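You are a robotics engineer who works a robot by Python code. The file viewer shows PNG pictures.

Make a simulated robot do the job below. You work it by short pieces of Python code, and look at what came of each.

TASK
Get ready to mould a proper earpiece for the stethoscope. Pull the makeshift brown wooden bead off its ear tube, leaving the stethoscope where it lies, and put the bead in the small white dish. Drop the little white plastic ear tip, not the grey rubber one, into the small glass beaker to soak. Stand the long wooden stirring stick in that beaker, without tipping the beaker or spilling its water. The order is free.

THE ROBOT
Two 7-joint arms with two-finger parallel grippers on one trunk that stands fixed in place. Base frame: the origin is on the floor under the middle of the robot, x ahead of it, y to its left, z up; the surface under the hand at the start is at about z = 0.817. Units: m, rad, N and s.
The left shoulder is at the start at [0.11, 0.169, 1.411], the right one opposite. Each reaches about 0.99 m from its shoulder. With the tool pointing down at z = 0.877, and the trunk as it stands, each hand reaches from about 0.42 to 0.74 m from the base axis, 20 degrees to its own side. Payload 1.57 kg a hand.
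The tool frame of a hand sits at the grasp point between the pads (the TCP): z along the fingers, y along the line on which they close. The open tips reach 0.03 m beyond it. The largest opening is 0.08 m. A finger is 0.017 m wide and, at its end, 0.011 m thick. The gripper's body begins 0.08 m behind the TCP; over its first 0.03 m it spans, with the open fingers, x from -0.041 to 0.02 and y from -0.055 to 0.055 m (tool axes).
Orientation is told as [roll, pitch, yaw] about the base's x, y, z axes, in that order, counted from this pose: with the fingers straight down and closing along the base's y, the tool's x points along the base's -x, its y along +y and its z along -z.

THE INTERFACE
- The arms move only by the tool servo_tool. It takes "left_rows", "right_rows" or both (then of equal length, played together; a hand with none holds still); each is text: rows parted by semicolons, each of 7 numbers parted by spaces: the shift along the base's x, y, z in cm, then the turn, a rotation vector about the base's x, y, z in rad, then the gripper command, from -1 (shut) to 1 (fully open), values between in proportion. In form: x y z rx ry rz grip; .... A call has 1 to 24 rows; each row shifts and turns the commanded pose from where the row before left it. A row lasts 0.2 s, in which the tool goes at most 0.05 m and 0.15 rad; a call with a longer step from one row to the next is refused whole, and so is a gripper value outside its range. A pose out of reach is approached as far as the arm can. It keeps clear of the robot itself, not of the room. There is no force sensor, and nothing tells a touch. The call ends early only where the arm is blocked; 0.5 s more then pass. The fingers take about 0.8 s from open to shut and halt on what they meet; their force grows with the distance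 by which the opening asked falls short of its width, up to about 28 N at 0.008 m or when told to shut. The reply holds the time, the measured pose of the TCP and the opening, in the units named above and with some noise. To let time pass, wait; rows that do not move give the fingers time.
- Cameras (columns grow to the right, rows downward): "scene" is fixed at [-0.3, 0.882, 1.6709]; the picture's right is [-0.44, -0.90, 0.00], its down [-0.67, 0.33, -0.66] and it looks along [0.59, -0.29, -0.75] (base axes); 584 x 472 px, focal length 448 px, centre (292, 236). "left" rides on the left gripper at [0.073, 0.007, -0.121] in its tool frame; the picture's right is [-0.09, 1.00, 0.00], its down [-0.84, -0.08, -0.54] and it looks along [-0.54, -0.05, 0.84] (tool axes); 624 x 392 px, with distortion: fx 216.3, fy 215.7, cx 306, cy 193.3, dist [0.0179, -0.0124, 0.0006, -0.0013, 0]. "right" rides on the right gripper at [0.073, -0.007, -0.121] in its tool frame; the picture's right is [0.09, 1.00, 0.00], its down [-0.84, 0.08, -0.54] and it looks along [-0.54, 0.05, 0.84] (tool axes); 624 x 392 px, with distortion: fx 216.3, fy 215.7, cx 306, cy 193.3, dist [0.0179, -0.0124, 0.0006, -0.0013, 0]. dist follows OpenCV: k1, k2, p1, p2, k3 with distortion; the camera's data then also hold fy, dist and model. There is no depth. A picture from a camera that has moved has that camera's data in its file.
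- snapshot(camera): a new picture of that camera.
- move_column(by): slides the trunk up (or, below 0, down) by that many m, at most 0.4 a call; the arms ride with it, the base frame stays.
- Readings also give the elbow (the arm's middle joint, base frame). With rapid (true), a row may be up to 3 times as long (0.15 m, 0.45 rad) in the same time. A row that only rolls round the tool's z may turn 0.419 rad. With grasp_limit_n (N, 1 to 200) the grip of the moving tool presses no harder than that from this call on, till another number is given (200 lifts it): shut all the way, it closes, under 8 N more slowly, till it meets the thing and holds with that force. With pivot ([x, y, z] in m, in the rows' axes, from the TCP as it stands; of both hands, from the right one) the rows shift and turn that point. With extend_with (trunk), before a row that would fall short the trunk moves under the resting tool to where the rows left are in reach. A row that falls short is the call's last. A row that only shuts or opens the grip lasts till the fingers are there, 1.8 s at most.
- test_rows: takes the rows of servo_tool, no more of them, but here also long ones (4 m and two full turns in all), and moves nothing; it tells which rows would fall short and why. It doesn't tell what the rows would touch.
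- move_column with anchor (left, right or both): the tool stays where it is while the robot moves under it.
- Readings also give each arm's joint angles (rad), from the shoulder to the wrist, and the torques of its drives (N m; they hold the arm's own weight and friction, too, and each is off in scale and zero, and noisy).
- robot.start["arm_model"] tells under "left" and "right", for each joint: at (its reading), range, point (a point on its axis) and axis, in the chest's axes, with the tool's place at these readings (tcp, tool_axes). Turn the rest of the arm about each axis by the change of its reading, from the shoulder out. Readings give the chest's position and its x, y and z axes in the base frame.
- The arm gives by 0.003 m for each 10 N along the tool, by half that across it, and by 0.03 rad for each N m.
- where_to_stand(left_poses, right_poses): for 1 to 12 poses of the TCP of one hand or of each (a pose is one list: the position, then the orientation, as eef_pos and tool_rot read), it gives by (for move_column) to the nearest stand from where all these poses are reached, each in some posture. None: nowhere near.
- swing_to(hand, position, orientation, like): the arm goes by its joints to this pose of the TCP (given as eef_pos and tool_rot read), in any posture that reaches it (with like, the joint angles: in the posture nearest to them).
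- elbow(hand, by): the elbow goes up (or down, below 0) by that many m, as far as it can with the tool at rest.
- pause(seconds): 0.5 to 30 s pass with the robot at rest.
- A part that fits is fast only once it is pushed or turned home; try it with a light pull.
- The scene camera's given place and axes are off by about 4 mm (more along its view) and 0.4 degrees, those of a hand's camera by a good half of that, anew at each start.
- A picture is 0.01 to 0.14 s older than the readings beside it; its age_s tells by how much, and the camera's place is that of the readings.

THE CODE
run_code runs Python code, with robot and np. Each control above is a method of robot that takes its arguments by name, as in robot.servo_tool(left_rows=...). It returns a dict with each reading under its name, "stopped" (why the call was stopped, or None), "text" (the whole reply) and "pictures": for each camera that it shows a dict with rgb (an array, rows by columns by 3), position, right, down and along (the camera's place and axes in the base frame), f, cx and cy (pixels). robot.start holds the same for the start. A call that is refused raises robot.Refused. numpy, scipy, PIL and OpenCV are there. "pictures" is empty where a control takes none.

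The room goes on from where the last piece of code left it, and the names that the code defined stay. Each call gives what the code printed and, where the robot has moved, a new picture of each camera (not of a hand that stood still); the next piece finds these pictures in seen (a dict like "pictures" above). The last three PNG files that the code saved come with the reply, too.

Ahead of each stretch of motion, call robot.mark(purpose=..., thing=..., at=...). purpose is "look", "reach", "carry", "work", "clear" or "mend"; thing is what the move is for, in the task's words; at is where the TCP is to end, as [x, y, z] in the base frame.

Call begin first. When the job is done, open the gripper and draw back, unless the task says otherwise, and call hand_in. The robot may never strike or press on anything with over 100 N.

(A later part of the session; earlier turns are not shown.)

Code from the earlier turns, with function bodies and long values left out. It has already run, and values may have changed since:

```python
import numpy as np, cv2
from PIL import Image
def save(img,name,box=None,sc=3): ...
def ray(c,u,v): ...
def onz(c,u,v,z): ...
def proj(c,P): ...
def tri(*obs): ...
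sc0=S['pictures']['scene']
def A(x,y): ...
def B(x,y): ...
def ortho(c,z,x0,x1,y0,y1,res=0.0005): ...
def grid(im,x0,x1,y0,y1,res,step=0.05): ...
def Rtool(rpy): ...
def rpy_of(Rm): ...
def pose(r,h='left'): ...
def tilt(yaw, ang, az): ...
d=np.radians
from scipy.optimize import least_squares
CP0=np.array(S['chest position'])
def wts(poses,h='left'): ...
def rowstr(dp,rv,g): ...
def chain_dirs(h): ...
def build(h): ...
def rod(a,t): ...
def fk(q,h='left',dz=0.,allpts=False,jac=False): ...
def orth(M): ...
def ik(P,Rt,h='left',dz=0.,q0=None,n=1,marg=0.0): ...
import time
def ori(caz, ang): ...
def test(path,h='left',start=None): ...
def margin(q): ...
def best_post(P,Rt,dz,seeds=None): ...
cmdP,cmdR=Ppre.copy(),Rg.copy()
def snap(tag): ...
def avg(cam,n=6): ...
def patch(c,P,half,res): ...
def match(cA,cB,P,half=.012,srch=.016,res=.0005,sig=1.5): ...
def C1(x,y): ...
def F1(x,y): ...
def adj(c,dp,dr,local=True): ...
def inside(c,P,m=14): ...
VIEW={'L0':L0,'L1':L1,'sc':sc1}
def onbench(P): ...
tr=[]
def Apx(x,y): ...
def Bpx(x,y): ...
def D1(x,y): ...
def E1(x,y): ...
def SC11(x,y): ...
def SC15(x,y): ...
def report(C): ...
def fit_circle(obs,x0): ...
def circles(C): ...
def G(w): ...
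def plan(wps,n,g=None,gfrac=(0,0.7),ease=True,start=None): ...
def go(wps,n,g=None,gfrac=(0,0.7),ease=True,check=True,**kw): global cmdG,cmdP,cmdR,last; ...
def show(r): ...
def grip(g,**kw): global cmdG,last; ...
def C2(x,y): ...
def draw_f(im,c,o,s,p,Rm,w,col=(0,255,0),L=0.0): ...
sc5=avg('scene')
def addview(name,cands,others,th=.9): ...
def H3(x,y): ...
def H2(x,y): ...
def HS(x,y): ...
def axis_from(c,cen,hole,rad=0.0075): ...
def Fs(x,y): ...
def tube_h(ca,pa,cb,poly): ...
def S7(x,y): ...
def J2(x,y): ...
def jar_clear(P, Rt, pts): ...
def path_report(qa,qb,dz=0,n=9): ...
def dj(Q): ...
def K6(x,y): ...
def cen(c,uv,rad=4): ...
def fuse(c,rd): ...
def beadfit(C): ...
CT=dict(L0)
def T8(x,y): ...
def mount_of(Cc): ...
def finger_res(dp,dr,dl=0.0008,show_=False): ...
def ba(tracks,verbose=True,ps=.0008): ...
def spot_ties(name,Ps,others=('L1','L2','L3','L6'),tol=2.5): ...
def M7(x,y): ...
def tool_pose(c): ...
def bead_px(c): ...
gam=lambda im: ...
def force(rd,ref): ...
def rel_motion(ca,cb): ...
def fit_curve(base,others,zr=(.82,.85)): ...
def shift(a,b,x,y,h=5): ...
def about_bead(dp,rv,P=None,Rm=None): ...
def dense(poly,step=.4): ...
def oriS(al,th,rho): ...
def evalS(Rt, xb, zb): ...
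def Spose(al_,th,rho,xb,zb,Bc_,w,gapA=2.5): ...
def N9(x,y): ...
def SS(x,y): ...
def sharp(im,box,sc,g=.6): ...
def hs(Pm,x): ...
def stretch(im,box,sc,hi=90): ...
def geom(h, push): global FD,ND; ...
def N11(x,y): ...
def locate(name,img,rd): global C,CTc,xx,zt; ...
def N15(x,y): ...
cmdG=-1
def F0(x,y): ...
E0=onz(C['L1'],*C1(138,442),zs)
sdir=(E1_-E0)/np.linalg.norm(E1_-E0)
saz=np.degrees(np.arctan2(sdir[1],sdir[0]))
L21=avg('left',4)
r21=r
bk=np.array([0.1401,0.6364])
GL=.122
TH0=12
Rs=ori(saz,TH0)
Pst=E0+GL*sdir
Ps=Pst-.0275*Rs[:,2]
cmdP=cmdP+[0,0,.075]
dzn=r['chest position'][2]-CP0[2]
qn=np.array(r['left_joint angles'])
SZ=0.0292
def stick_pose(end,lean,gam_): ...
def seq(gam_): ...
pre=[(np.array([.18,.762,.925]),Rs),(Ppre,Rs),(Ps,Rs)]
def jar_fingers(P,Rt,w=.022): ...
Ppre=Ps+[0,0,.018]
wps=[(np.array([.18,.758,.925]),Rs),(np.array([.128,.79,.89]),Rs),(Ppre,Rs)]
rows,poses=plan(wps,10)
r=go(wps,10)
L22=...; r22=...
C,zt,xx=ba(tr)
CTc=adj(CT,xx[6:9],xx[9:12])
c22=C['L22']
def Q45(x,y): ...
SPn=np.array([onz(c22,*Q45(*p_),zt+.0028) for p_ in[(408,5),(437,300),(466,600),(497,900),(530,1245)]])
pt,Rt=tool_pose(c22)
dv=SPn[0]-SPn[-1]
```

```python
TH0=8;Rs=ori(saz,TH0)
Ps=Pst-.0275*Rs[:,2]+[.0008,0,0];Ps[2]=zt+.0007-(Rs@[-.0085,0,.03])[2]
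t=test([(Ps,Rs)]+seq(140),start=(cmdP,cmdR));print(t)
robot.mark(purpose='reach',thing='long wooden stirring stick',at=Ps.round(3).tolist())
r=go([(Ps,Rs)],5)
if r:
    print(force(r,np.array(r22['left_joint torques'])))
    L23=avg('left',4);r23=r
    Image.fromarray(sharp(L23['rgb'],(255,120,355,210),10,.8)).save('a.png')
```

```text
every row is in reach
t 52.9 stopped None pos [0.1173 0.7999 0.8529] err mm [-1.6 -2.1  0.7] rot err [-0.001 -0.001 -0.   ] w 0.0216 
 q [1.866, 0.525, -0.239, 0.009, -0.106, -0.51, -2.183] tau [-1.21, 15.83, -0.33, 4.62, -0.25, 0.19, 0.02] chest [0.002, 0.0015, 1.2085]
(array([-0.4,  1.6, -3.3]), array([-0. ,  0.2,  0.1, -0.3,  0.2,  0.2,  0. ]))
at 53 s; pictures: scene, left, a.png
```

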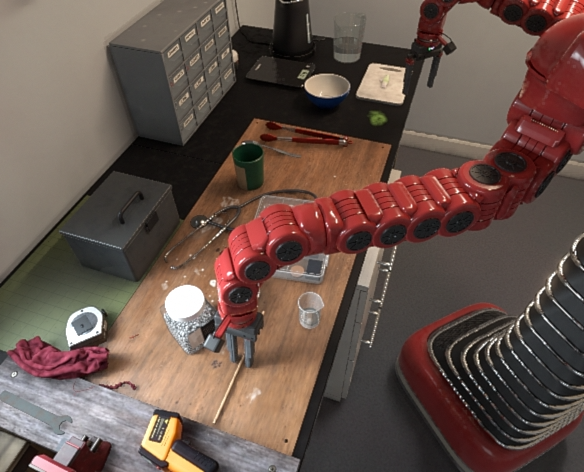

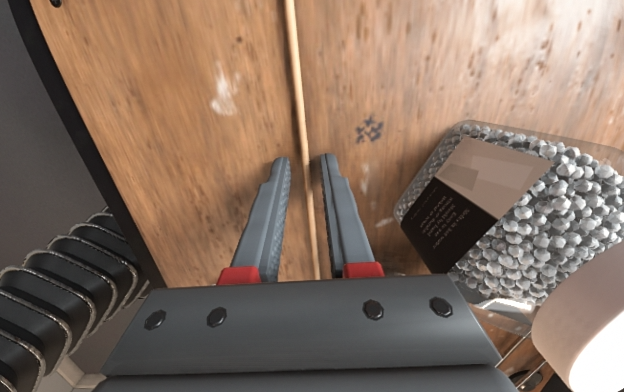

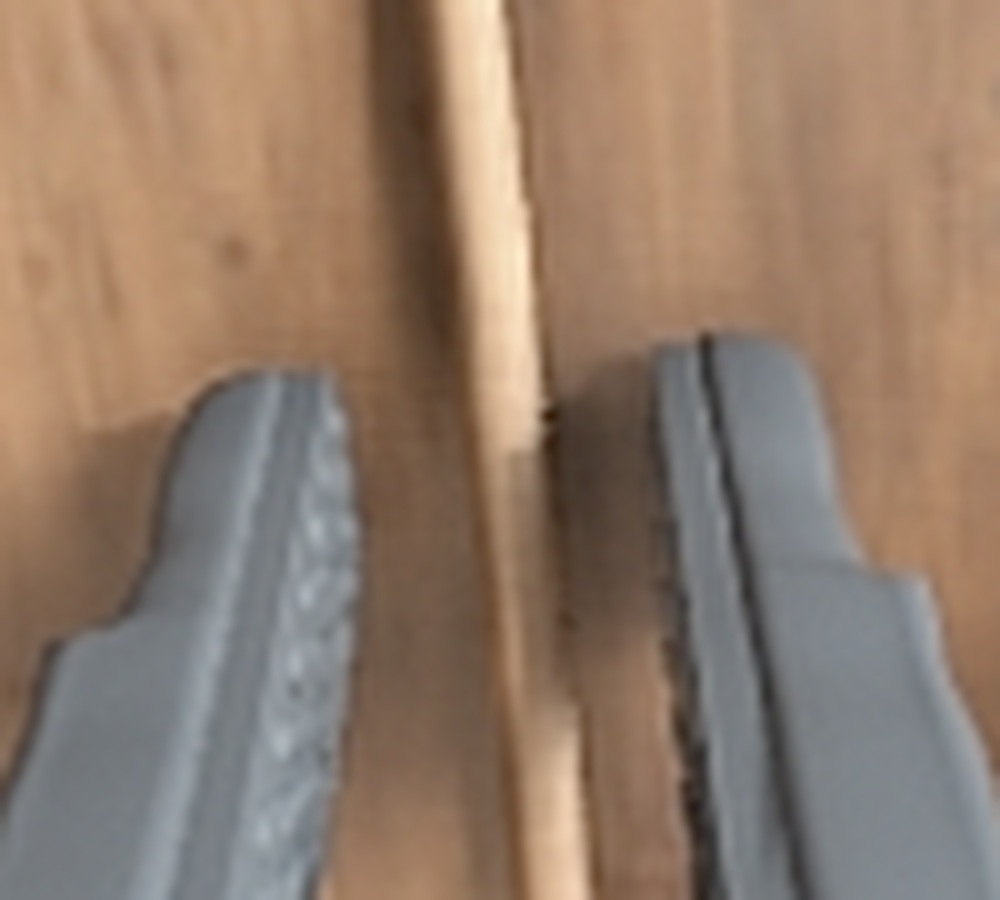

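```python
dn=np.array([0,0,-.0009])
r=robot.servo_tool(left_rows=rowstr(dn,[0,0,0],cmdG)+';'+rowstr([0,0,0],[0,0,0],-1),grasp_limit_n=16);cmdP=cmdP+dn;cmdG=-1;last=r;show(r)
print(force(r,np.array(r23['left_joint torques'])))
L24=avg('left',6);sc24=avg('scene',4);r24=r
Image.fromarray(sharp(L24['rgb'],(255,120,355,210),10,.8)).save('a.png')
dzn=r['chest position'][2]-CP0[2]
for gam_ in(135,142):
    wps=seq(gam_)[:4];rows,poses=plan(wps,22)
    print(gam_,robot.test_rows(left_rows=';'.join(rows))['text'])
    qq=np.array(r['left_joint angles'])
    for k,(P,Rt) in enumerate(poses):
        e,qq=ik(P,Rt,dz=dzn,q0=qq,marg=.02)
        if k%3==0:
            ap=fk(qq,dz=dzn,allpts=True)[2];print('  ',round(e,4),qq.round(2),ap[ap[:,2].argmin()].round(2))
```

```text
t 54.6 stopped None pos [0.1189 0.8023 0.8511] err mm [ 0.   0.3 -0.2] rot err [-0.007 -0.001 -0.002] w 0.0049 
 q [1.827, 0.527, -0.215, 0.007, -0.106, -0.51, -2.194] tau [-1.01, 16.13, 0.11, 4.82, -0.28, 0.17, 0.02] chest [0.0021, 0.0015, 1.2085]
(array([ 0.5, -0.1, -0.4]), array([-0.1, -0. ,  0.2,  0.1,  0.1, -0.1,  0. ]))
135 every row is in reach
   0.0 [ 1.85  0.53 -0.24  0.01 -0.12 -0.51 -2.17] [0.14 0.79 1.01]
   0.0 [ 2.01  0.55 -0.36  0.01 -0.14 -0.52 -2.09] [0.14 0.78 1.04]
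   0.0 [ 2.3   0.57 -0.6   0.02 -0.24 -0.52 -1.91] [0.16 0.74 1.07]
   0.0 [ 1.95  0.31 -0.62  0.29 -1.36 -0.61 -2.48] [0.14 0.34 1.03]
   0.0 [ 1.65  0.26 -0.62  0.39 -1.75 -0.53 -2.65] [0.19 0.3  1.01]
   0.0 [ 1.4   0.2  -0.6   0.46 -1.96 -0.43 -2.64] [0.27 0.28 0.99]
   0.0 [ 1.23  0.16 -0.55  0.5  -2.05 -0.38 -2.56] [0.27 0.24 0.97]
   0.0 [ 1.14  0.13 -0.51  0.51 -2.1  -0.35 -2.47] [0.27 0.22 0.96]
142 every row is in reach
   0.0 [ 1.85  0.53 -0.24  0.01 -0.12 -0.51 -2.17] [0.14 0.79 1.01]
   0.0 [ 2.01  0.55 -0.36  0.01 -0.14 -0.52 -2.08] [0.14 0.78 1.04]
   0.0 [ 2.3   0.57 -0.6   0.02 -0.24 -0.52 -1.91] [0.16 0.74 1.07]
   0.0 [ 1.95  0.31 -0.62  0.29 -1.36 -0.61 -2.47] [0.14 0.34 1.03]
   0.0 [ 1.66  0.26 -0.62  0.38 -1.77 -0.54 -2.59] [0.19 0.31 1.02]
   0.0 [ 1.43  0.21 -0.59  0.43 -2.01 -0.46 -2.54] [0.26 0.29 1.  ]
   0.0 [ 1.28  0.17 -0.54  0.46 -2.13 -0.42 -2.41] [0.27 0.26 0.97]
   0.0 [ 1.2   0.15 -0.5   0.46 -2.2  -0.41 -2.32] [0.27 0.24 0.96]
at 55 s; pictures: scene, left, a.png
```

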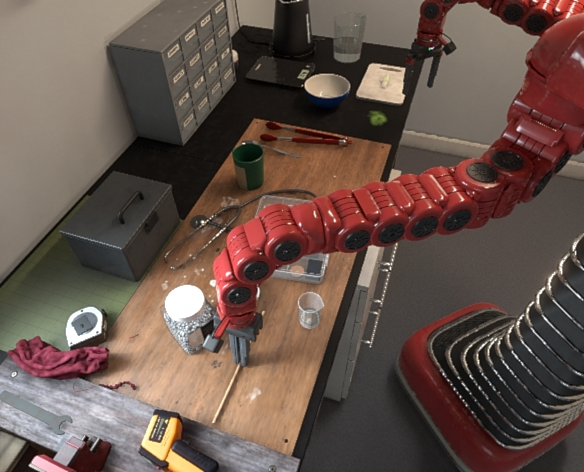

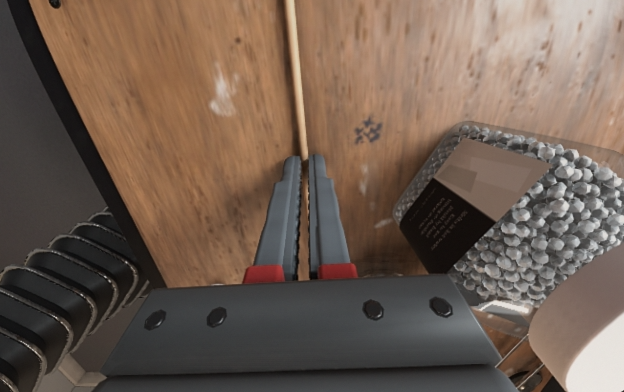

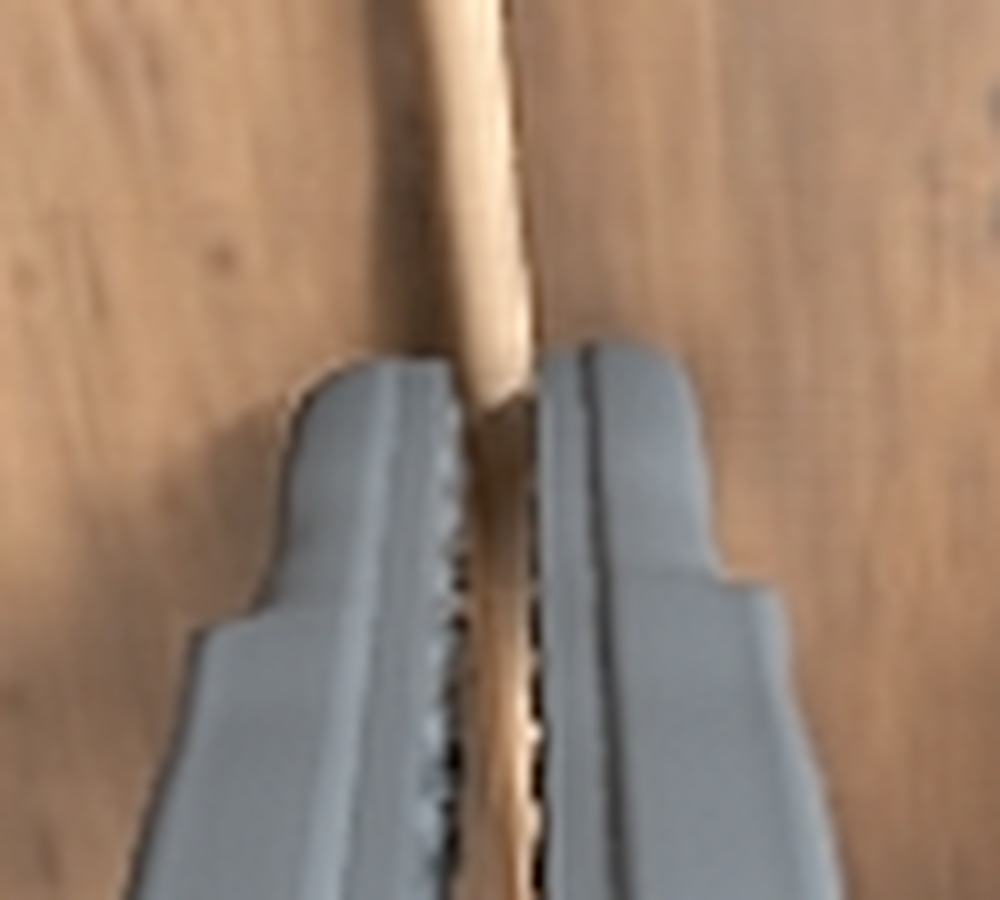

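```python
gam_=137
Ppi,Rpi=stick_pose(np.r_[bk,.91],20,gam_)
robot.mark(purpose='carry',thing='long wooden stirring stick',at=stick_pose(np.r_[bk,.826],26,gam_)[0].round(3).tolist())
r=go([(cmdP+[0,-.002,.03],Rs)],4)
L25=avg('left',6);sc25=avg('scene',6);r25=r
save(sc25['rgb'],'a.png',(190,280,300,440),7)
sT=Rs.T@sdir;gT=np.array([0,0,SZ]);endT=gT-GL*sT;topT=gT+(0.251-GL)*sT
qn=np.array(r['left_joint angles'])
for seed in([1.05,.14,-.25,.5,-1.7,-.46,-2.5],[1.15,.14,-.45,.5,-2.0,-.4,-2.5]):
    e,q=ik(Ppi,Rpi,dz=dzn,q0=np.array(seed),marg=.1);print(round(e,4),q.round(2))
    for s in np.linspace(0,1,9):
        P,Rt,ap=fk(qn+(q-qn)*s,dz=dzn,allpts=True)
        print('  end',(P+Rt@endT).round(3),'top',(P+Rt@topT).round(3),'tip',(P+Rt@gT).round(3),'jar',round(min(dj(P+Rt@(endT+(topT-endT)*t_)) for t_ in np.linspace(0,1,20)),3),round(jar_fingers(P,Rt,.005),3),'arm low',ap[ap[:,2].argmin()].round(2))
```

```text
t 55.8 stopped None pos [0.1172 0.7985 0.881 ] err mm [-1.7 -1.5 -0.3] rot err [-0.007  0.002 -0.002] w 0.0049 
 q [1.902, 0.541, -0.264, 0.016, -0.086, -0.534, -2.175] tau [-1.24, 15.08, 0.51, 4.42, -0.21, 0.2, 0.0] chest [0.002, 0.0014, 1.2085]
0.0 [ 1.    0.15 -0.25  0.52 -1.75 -0.47 -2.56]
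  end [0.199 0.714 0.855] top [0.023 0.894 0.854] tip [0.113 0.802 0.854] jar 0.072 0.038 arm low [0.13 0.78 1.04]
  end [0.224 0.749 0.841] top [0.074 0.944 0.889] tip [0.151 0.844 0.864] jar 0.019 0.004 arm low [0.18 0.79 1.04]
  end [0.249 0.776 0.838] top [0.121 0.971 0.931] tip [0.187 0.871 0.883] jar 0.0 0.0 arm low [0.23 0.79 1.04]
  end [0.266 0.792 0.843] top [0.155 0.972 0.977] tip [0.212 0.879 0.908] jar 0.0 0.0 arm low [0.18 0.43 1.05]
  end [0.272 0.792 0.855] top [0.171 0.951 1.022] tip [0.223 0.869 0.936] jar 0.0 0.0 arm low [0.21 0.41 1.02]
  end [0.262 0.777 0.868] top [0.17  0.909 1.061] tip [0.217 0.841 0.962] jar 0.004 0.013 arm low [0.23 0.37 0.99]
  end [0.236 0.745 0.882] top [0.151 0.85  1.094] tip [0.195 0.796 0.985] jar 0.049 0.046 arm low [0.24 0.34 0.96]
  end [0.194 0.698 0.896] top [0.119 0.778 1.122] tip [0.157 0.737 1.006] jar 0.11 0.11 arm low [0.25 0.3  0.94]
  end [0.14  0.636 0.91 ] top [0.077 0.695 1.146] tip [0.11  0.665 1.025] jar 0.19 0.194 arm low [0.29 0.29 0.92]
0.0 [ 1.11  0.15 -0.44  0.51 -2.02 -0.39 -2.48]
  end [0.199 0.714 0.855] top [0.023 0.894 0.854] tip [0.113 0.802 0.854] jar 0.072 0.038 arm low [0.13 0.78 1.04]
  end [0.23  0.753 0.839] top [0.085 0.95  0.896] tip [0.159 0.849 0.867] jar 0.01 0.0 arm low [0.19 0.79 1.04]
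  end [0.266 0.785 0.842] top [0.148 0.978 0.951] tip [0.209 0.879 0.895] jar 0.0 0.0 arm low [0.25 0.78 1.05]
  end [0.296 0.803 0.859] top [0.197 0.976 1.011] tip [0.248 0.887 0.932] jar 0.0 0.0 arm low [0.19 0.43 1.05]
  end [0.311 0.804 0.881] top [0.22  0.949 1.065] tip [0.267 0.875 0.97 ] jar 0.018 0.02 arm low [0.22 0.4  1.02]
  end [0.303 0.789 0.901] top [0.214 0.902 1.107] tip [0.26  0.844 1.001] jar 0.038 0.05 arm low [0.24 0.36 1.  ]
  end [0.269 0.756 0.913] top [0.183 0.842 1.132] tip [0.227 0.798 1.019] jar 0.059 0.077 arm low [0.26 0.32 0.98]
  end [0.213 0.705 0.914] top [0.134 0.772 1.143] tip [0.174 0.738 1.025] jar 0.106 0.117 arm low [0.26 0.28 0.96]
  end [0.14  0.636 0.91 ] top [0.077 0.695 1.146] tip [0.11  0.665 1.025] jar 0.19 0.194 arm low [0.26 0.24 0.95]
at 56 s; pictures: scene, left, a.png
```

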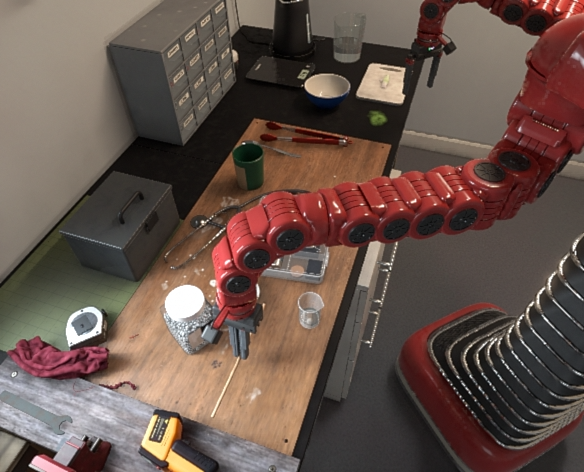

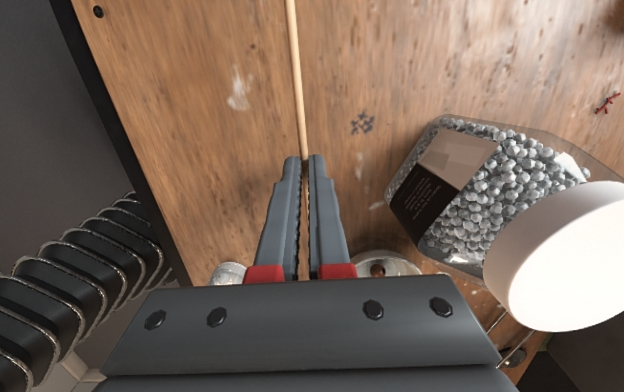

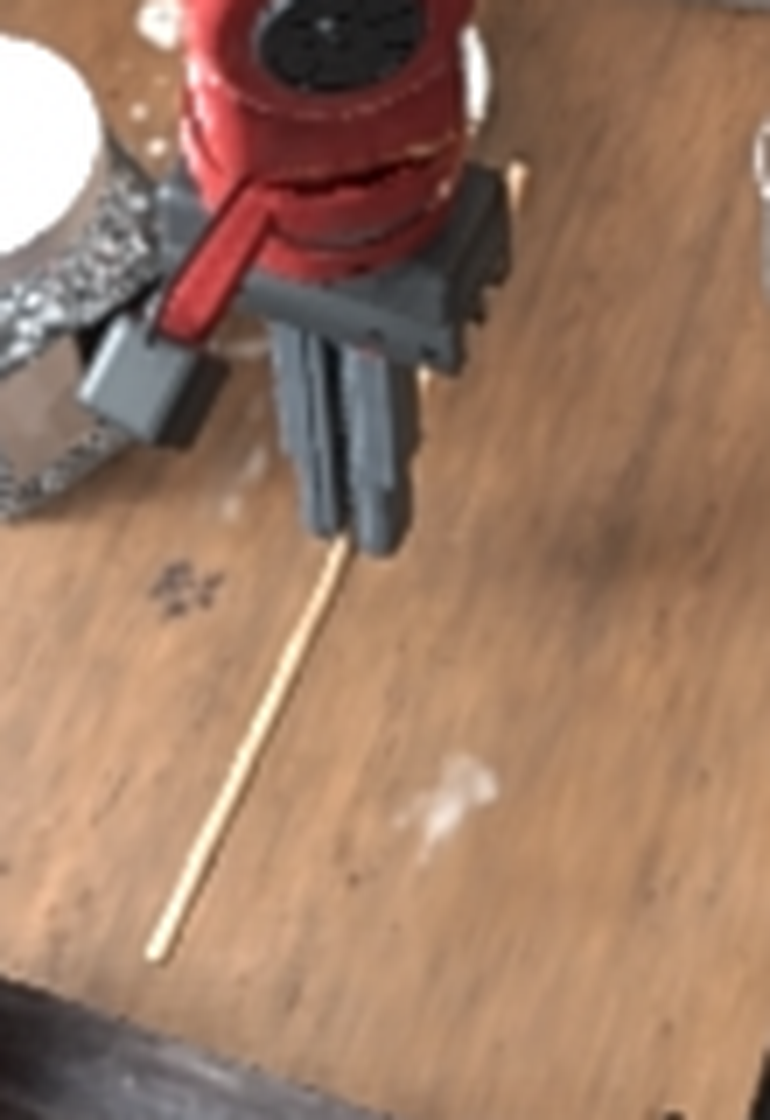

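```python
wps=[stick_pose([.192,.705,.885],76,saz),stick_pose([.178,.682,.915],58,saz),stick_pose([.160,.657,.925],37,136),stick_pose(np.r_[bk,.908],20,gam_)]
rows,poses=plan(wps,24)
qq=qn.copy();mj=0
for k,(P,Rt) in enumerate(poses):
    q_=qq;e,qq=ik(P,Rt,dz=dzn,q0=qq,marg=.02);mj=max(mj,abs((qq-q_)).max())
print('max joint step',round(mj,2),qq.round(2),'jar',round(min(jar_fingers(P,Rt,.005) for P,Rt in poses),3))
r=go(wps,24)
if r:
    L26=avg('left',6);sc26=avg('scene',8);r26=r
    dzn=r['chest position'][2]-CP0[2];print(fk(r['left_joint angles'],dz=dzn,allpts=True)[2].round(2))
    save(sc26['rgb'],'a.png',(240,190,380,350),7)
    save(L26['rgb'],'b.png',(200,0,420,300),4.5)
```

```text
max joint step 0.41 [ 1.15  0.14 -0.51  0.5  -2.13 -0.37 -2.44] jar 0.038
t 61.1 stopped None pos [0.1302 0.6465 1.0314] err mm [-0.3  1.1  2.7] rot err [-0.007 -0.    -0.   ] w 0.0049 
 q [1.084, 0.15, -0.394, 0.515, -1.939, -0.41, -2.531] tau [-1.05, 10.42, -0.78, 2.42, -1.23, 0.81, 0.07] chest [0.0036, 0.0022, 1.2105]
[[0.11 0.17 1.3 ]
 [0.11 0.17 1.21]
 [0.11 0.18 1.15]
 [0.12 0.19 1.1 ]
 [0.13 0.21 1.05]
 [0.16 0.22 1.  ]
 [0.21 0.22 0.96]
 [0.26 0.24 0.94]
 [0.3  0.28 0.95]
 [0.33 0.32 0.97]
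 [0.33 0.37 1.01]
 [0.33 0.41 1.05]
 [0.31 0.45 1.07]
 [0.28 0.5  1.08]
 [0.24 0.54 1.07]]
at 61 s; pictures: scene, left, a.png, b.png
```

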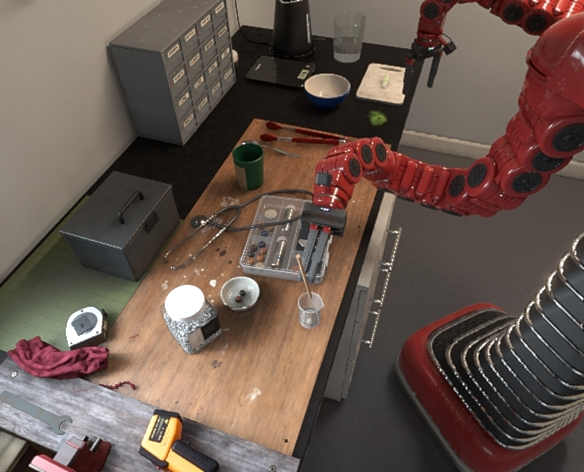

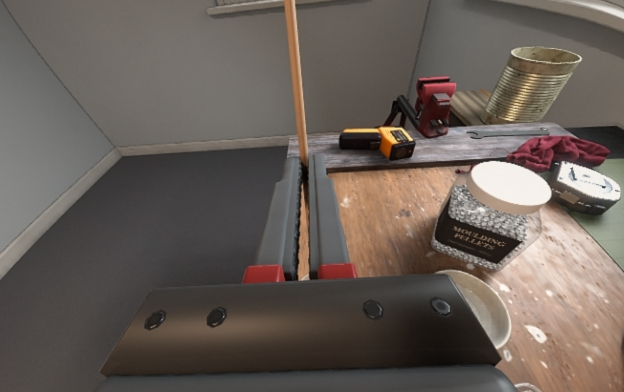

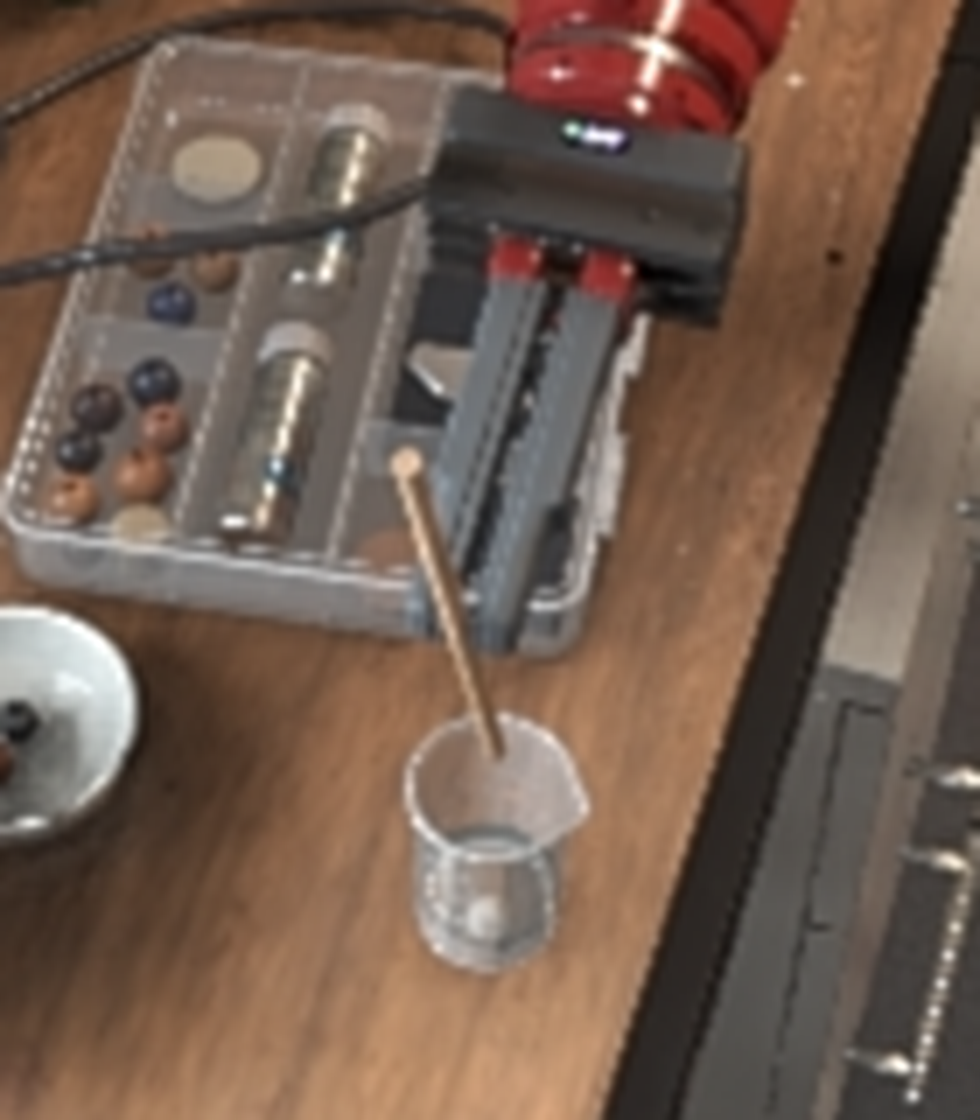

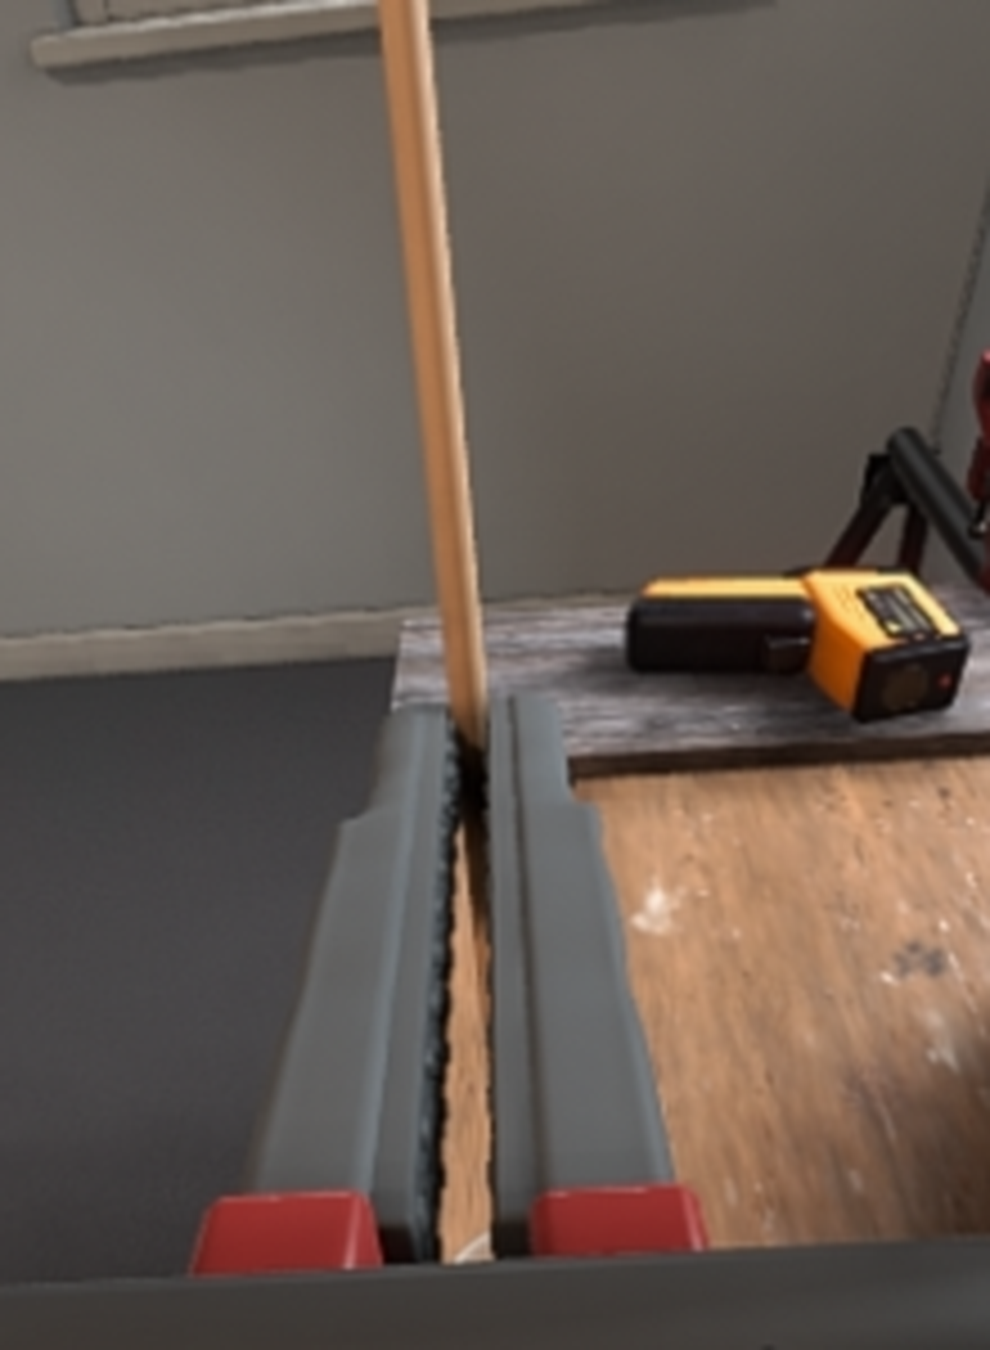

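```python
def W7(x,y): return np.array((240+x/7-.5,190+y/7-.5))
pm,Rm=pose(r26);c26=adj(L26,xx[6:9],xx[9:12]);pc,Rc=tool_pose(c26);print(pm,pc,cmdP)
pT=(pm+pc)/2;RT=Rm
print('pred end',(proj(C['sc'],pT+RT@endT)+.5-[240,190])*7,'top',(proj(C['sc'],pT+RT@topT)+.5-[240,190])*7,'tips',[((proj(C['sc'],pT+RT@[.0085,y,.03])+.5-[240,190])*7).round() for y in(-.009,.009)])
def stickT(x):
    a,b,gl,gz=x[:4];s_=np.array([np.cos(a),b,np.sin(a)]);s_/=np.linalg.norm(s_);g=np.array([0,0,gz]);return g-gl*s_,g+(0.251-gl)*s_,s_
def fitstick(pT,RT,uend,utop):
    def f(x):
        e_,t_,s_=stickT(x);P=pT+x[4:7]
        return np.r_[(proj(C['sc'],P+RT@e_)-uend)/.4,(proj(C['sc'],P+RT@t_)-utop)/.4,x[1]/.01,(x[2]-GL)/.002,(x[3]-SZ)/.001,x[4:7]/.0015]
    s=least_squares(f,[d(8),0,GL,SZ,0,0,0],x_scale=[.01,.01,.001,.001,.001,.001,.001]);e_,t_,s_=stickT(s.x)
    print('pitch in grip',np.degrees(s.x[0]).round(1),s.x[1:].round(4),s.fun.round(1),'end',(pT+s.x[4:]+RT@e_).round(4),'lean',np.degrees(np.arccos((RT@s_)[2])).round(1));return s.x
xs=fitstick(pT,RT,W7(497,757),W7(406,462))
def width_at(img,row):
    g=img['rgb'][row-2:row+3,270:320].astype(float).mean(0);v=g[:,0]-g[:,2];v=v-np.median(v);v=np.clip(v,0,None);return (v>v.max()/2).sum(),np.round((v/v.max()).clip(0,.8).sum()/.8,2)
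print([width_at(L26,r_) for r_ in(10,60,110)])
for a in (8,0,-8,16):
    s_=np.array([np.cos(d(a)),0,np.sin(d(a))]);o=[]
    for r_ in(10,60,110):
        o_,dd=ray(CTc,295,r_);A2=np.array([[dd[0],-s_[0]],[dd[2],-s_[2]]]);t_=np.linalg.solve(A2,[0-o_[0],SZ-o_[2]])[0];o.append(round(.0056*216/(t_*(dd@CTc['along'])),1))
    print(a,o)
Image.fromarray(np.concatenate([L25['rgb'][0:290,265:345],L26['rgb'][0:290,265:345]],1)).resize((160*5,290*5),Image.LANCZOS).save('a.png')
print('rim',fit_circle([(C['sc'],[W7(*p_) for p_ in[(409,790),(435,738),(500,715),(555,738),(425,835),(490,860)]])],[.14,.636,.8894,.0245]) , (proj(C['sc'],np.r_[bk,.8894])+.5-[240,190])*7)
```

```text
[0.1302 0.6465 1.0314] [0.12975746 0.64668674 1.03086777] [0.13047206 0.6453782  1.02871352]
pred end [494.06974271 750.95727043] top [405.25401587 467.21042102] tips [array([490., 631.]), array([420., 615.])]
pitch in grip 7.4 [ 4.800e-03  1.221e-01  2.920e-02 -4.000e-04 -3.000e-04 -1.000e-04] [-0.2 -0.1  0.1  0.   0.5  0.1  0.  -0.2 -0.2 -0.1] end [0.138  0.6368 0.9098] lean 19.7
[(np.int64(10), np.float64(10.82)), (np.int64(10), np.float64(10.14)), (np.int64(9), np.float64(9.68))]
8 [np.float64(9.8), np.float64(9.1), np.float64(8.3)]
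0 [np.float64(10.7), np.float64(9.6), np.float64(8.6)]
-8 [np.float64(11.7), np.float64(10.3), np.float64(9.0)]
16 [np.float64(9.0), np.float64(8.5), np.float64(8.0)]
rim (array([-0.2969,  0.8847,  1.6707,  0.    ]), np.float64(0.0)) [492.76819203 789.36155683]
at 61 s; pictures: a.png
```

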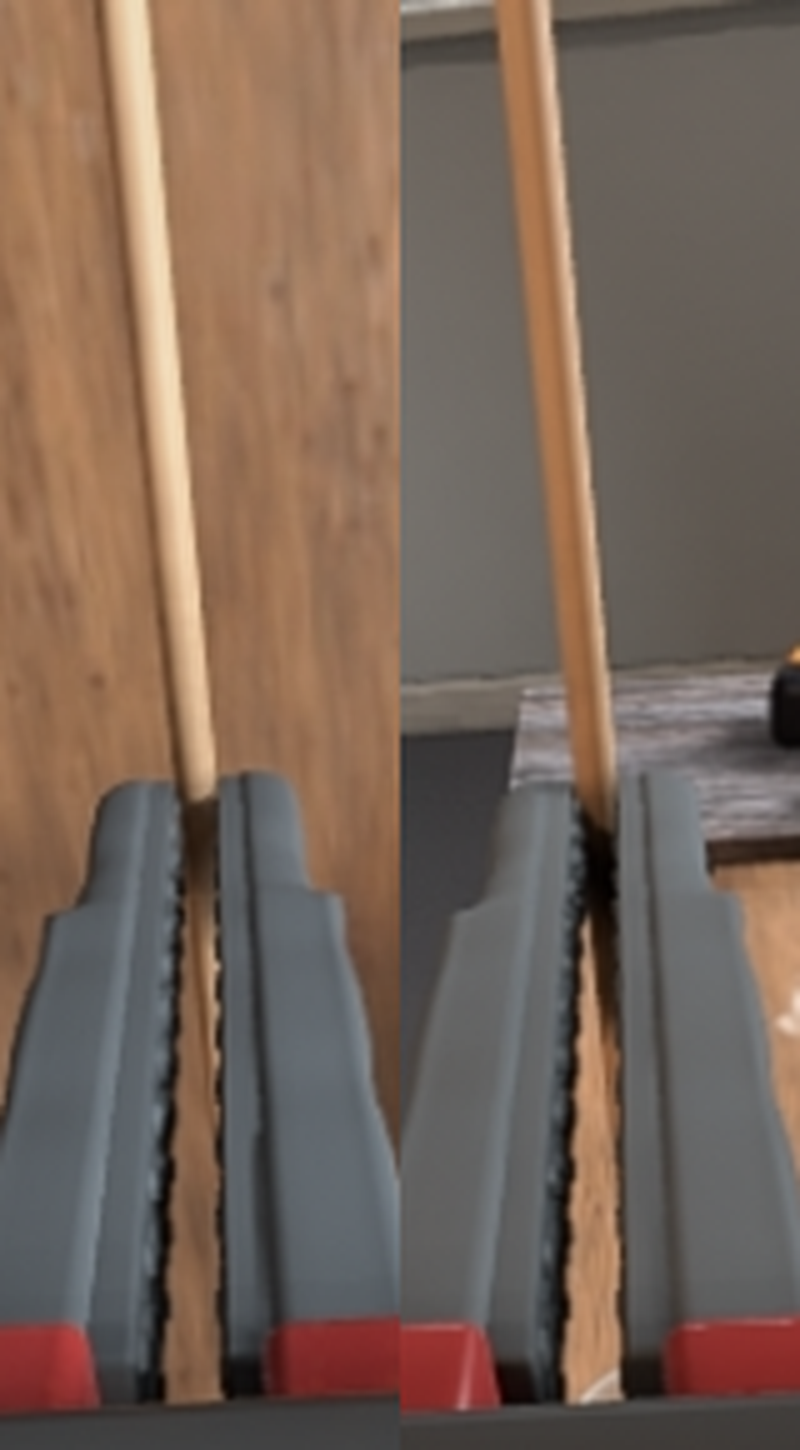

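```python
tipb=tri((C['L5'],*C2(560,528)),(C['sc'],*W7(484,917)),(adj(fuse(L21,r21),xx[6:9],xx[9:12]),97.5,182.0));print('ear tip in beaker',tipb)
eT,tT,sT=stickT(xs)
off=pT+xs[4:]-cmdP   # real minus commanded
print('offset',off.round(4))
def sp(end,lean):
    Rt=ori(gam_,np.degrees(xs[0])+90-lean);return np.array(end)-Rt@eT-off*np.array([1,1,.6]),Rt
u=np.array([np.cos(d(gam_)),np.sin(d(gam_)),0])
floor=max(zt+.003,min(tipb[0][2]-.0065,zt+.006));print('floor',floor)
wps=[sp(np.r_[bk,.885]-.002*u,20.5),sp(np.r_[bk,.855]-.008*u,22),sp(np.r_[bk,floor+.003]-.0125*u,25)]
robot.mark(purpose='carry',thing='long wooden stirring stick',at=wps[-1][0].round(3).tolist())
r=go(wps,11)
if r:
    L27=avg('left',4);sc27=avg('scene',8);r27=r
    save(sc27['rgb'],'a.png',(270,245,350,345),12)
    pm,Rm=pose(r27);print('end',(pm+Rm@eT).round(4))
    for nm,a_ in(('rim',(296,303)),('rim',(322,305)),('base',(308,326))):print(nm,shift(sc26,sc27,*a_,3)[0])
```

```text
ear tip in beaker (array([0.1311, 0.6421, 0.8353]), [0.0005, 0.0006, 0.0003])
offset [-0.0009  0.0009  0.0023]
floor 0.8266312619959709
t 63.8 stopped None pos [0.1309 0.6447 0.9477] err mm [-2.2  1.1 -0.1] rot err [0.003 0.002 0.003] w 0.0049 
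 q [1.134, 0.105, -0.393, 0.492, -1.866, -0.415, -2.351] tau [-0.46, 10.07, -1.37, 3.36, -1.18, 0.74, 0.02] chest [0.0029, 0.0008, 1.2105]
end [0.1477 0.6285 0.8281]
rim [0.13 0.62]
rim [-0.1  -0.05]
base [0.12 0.01]
at 64 s; pictures: scene, left, a.png
```

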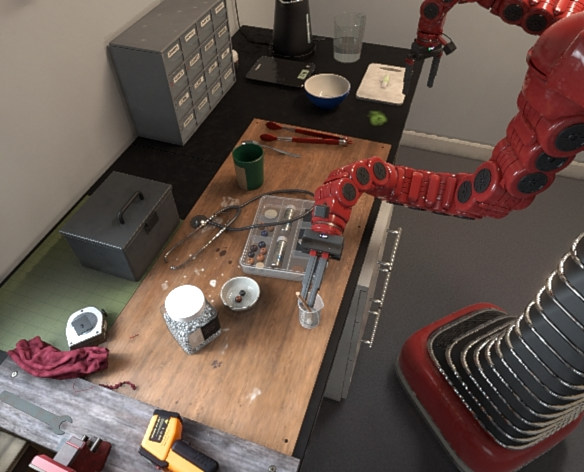

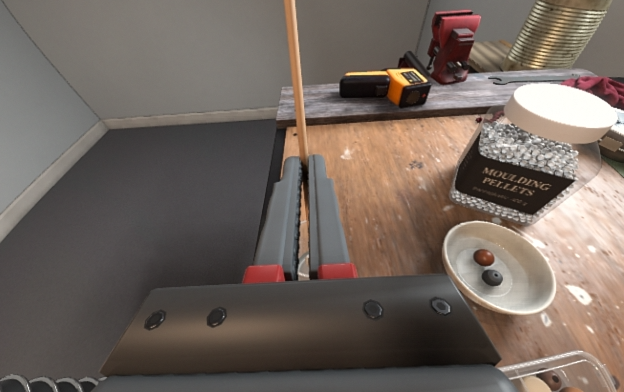

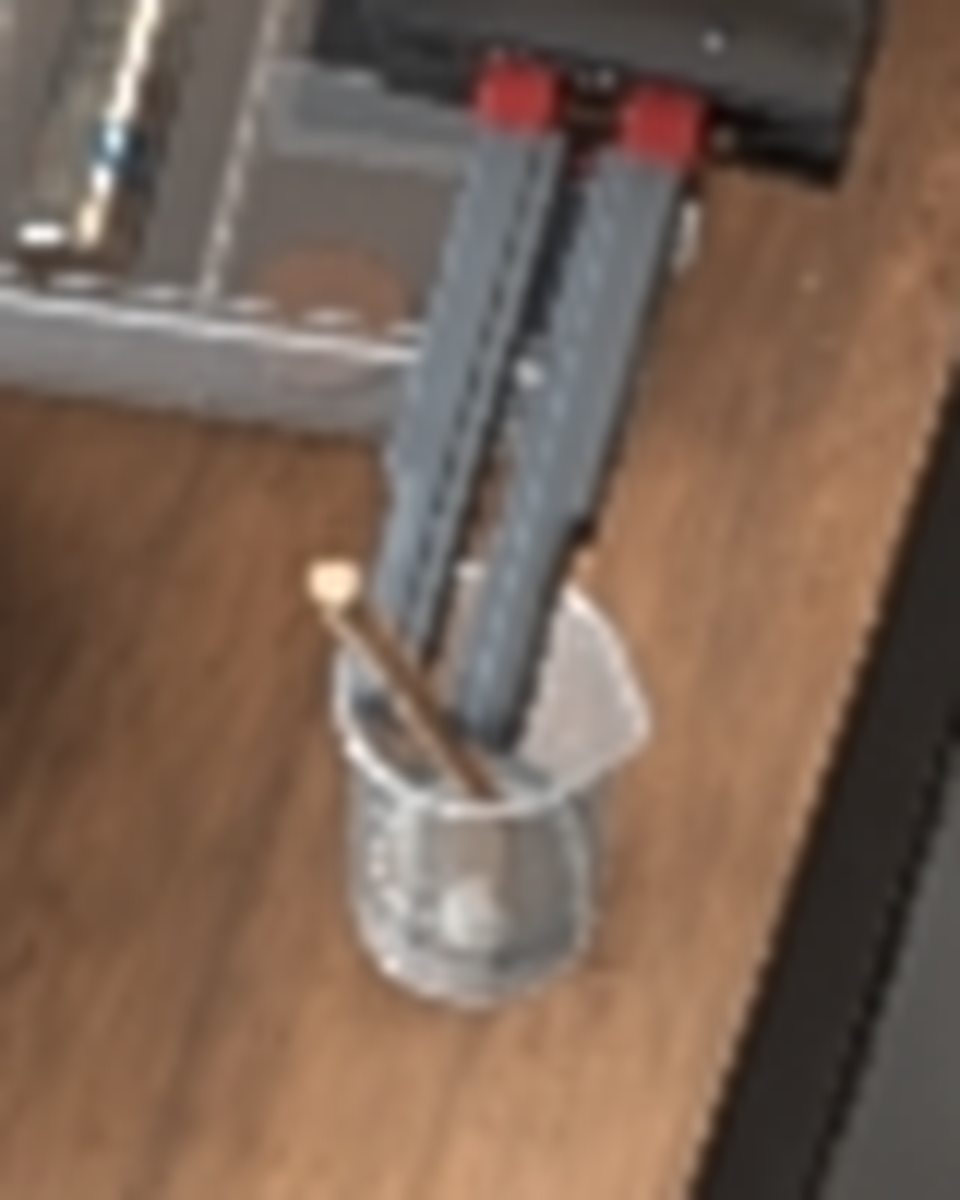

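```python
Pback=cmdP-.065*cmdR[:,2]+[0,0,.03]
robot.mark(purpose='clear',thing='long wooden stirring stick',at=Pback.round(3).tolist())
r=grip(G(0.024))
L28=avg('left',3);sc28=avg('scene',6)
save(sc28['rgb'],'a.png',(270,245,350,345),12)
print(test([(Pback,cmdR)],start=(cmdP,cmdR)))
```

```text
t 64.5 stopped None pos [0.1314 0.6446 0.9474] err mm [-1.7  1.  -0.4] rot err [0.002 0.003 0.004] w 0.0237 
 q [1.134, 0.105, -0.393, 0.49, -1.866, -0.417, -2.351] tau [-0.69, 9.75, -0.75, 2.84, -1.25, 0.68, 0.02] chest [0.0029, 0.0008, 1.2105]
every row is in reach
at 65 s; pictures: scene, left, a.png
```

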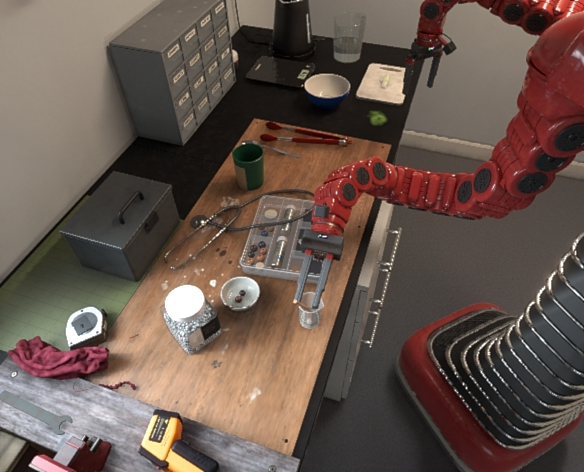

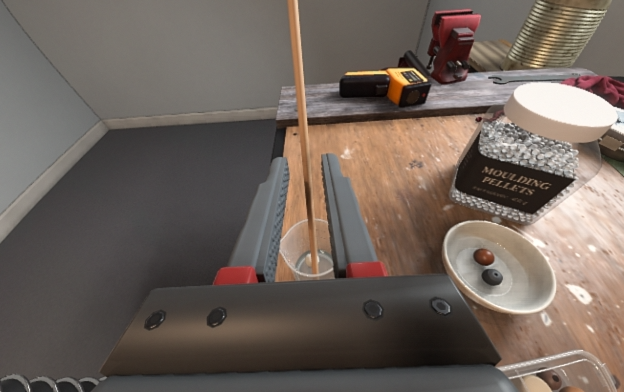

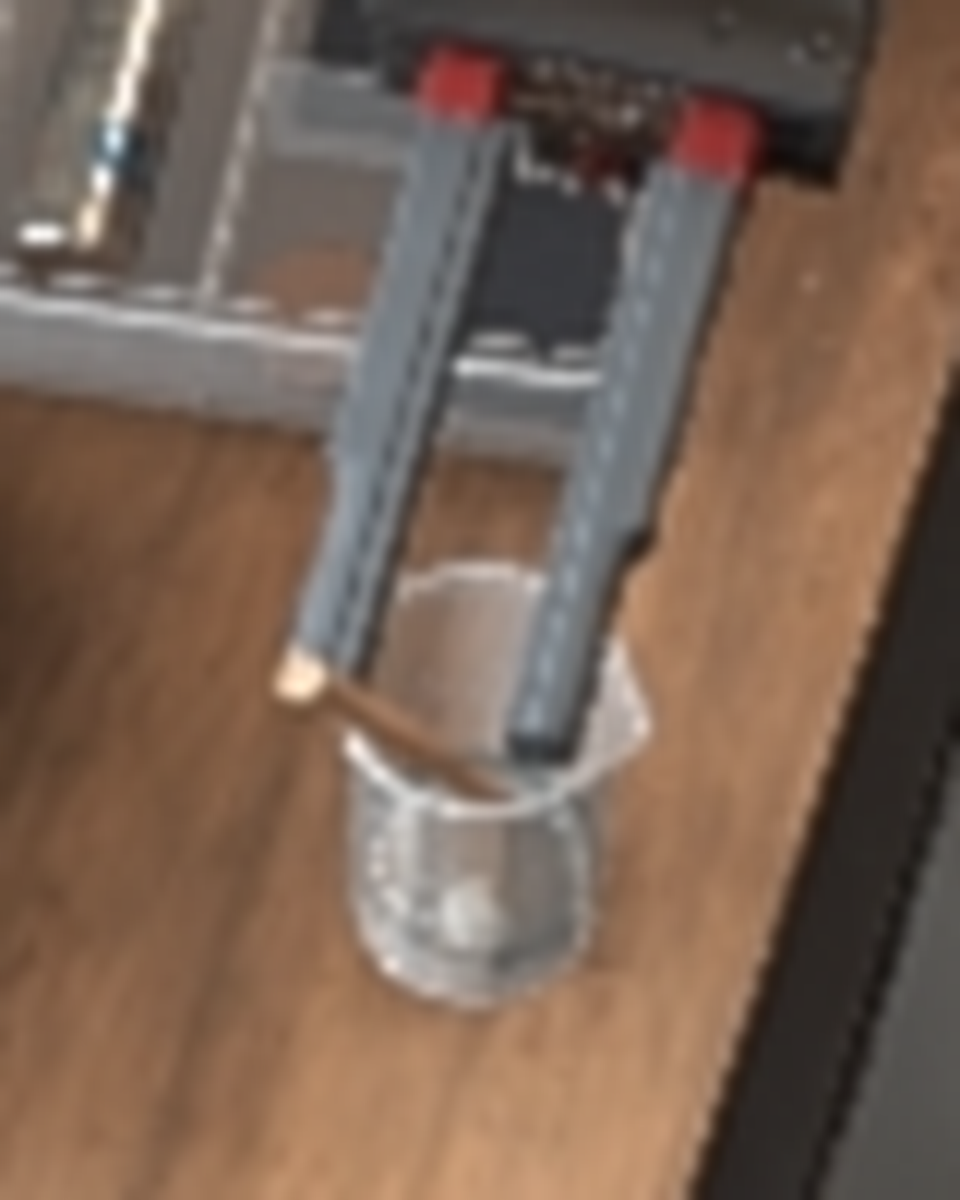

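```python
Pback=cmdP-.08*cmdR[:,2]+[0,0,.045]
robot.mark(purpose='clear',thing='long wooden stirring stick',at=Pback.round(3).tolist())
r=go([(cmdP-.03*cmdR[:,2]+[0,0,.008],cmdR),(Pback,cmdR)],8,g=1.0,gfrac=(.25,.75))
if r:
    time.sleep(1.5)
    L29=avg('left',4);sc29=avg('scene',8)
    save(np.concatenate([sc0['rgb'][170:400,150:350],sc29['rgb'][170:400,150:350]],1),'a.png',None,4)
    save(L29['rgb'],'b.png',None,2.5)
    ga=cv2.cvtColor(sc5['rgb'],cv2.COLOR_RGB2GRAY);gb=cv2.cvtColor(sc29['rgb'],cv2.COLOR_RGB2GRAY)
    save(gam(np.stack([ga,gb,gb],2)),'c.png',(50,130,360,400),4)
    for nm,x,y in[('chest piece',196,222),('junction',241,206),('hose',285,191),('near tube',205,245),('dish',222,293),('jar',185,303),('beaker base',308,326)]:print(nm,shift(sc5,sc29,x,y,4)[1])
```

```text
t 66.8 stopped None pos [0.187  0.5898 1.0177] err mm [-1.9 -1.8  0.7] rot err [-0.001  0.002  0.004] w 0.0801 
 q [0.848, 0.157, -0.394, 0.522, -2.066, -0.478, -2.48] tau [-1.11, 9.63, -0.3, 2.37, -1.27, 0.8, 0.02] chest [0.0028, 0.0014, 1.2104]
chest piece [-1.9  0.2]
junction [-2.8  0.3]
hose [1.3 1.3]
near tube [-3.1  1.7]
dish [ 0.4 -0.2]
jar [3.3 3.8]
beaker base [-0.1  0. ]
at 67 s; pictures: scene, left, a.png, b.png, c.png
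```

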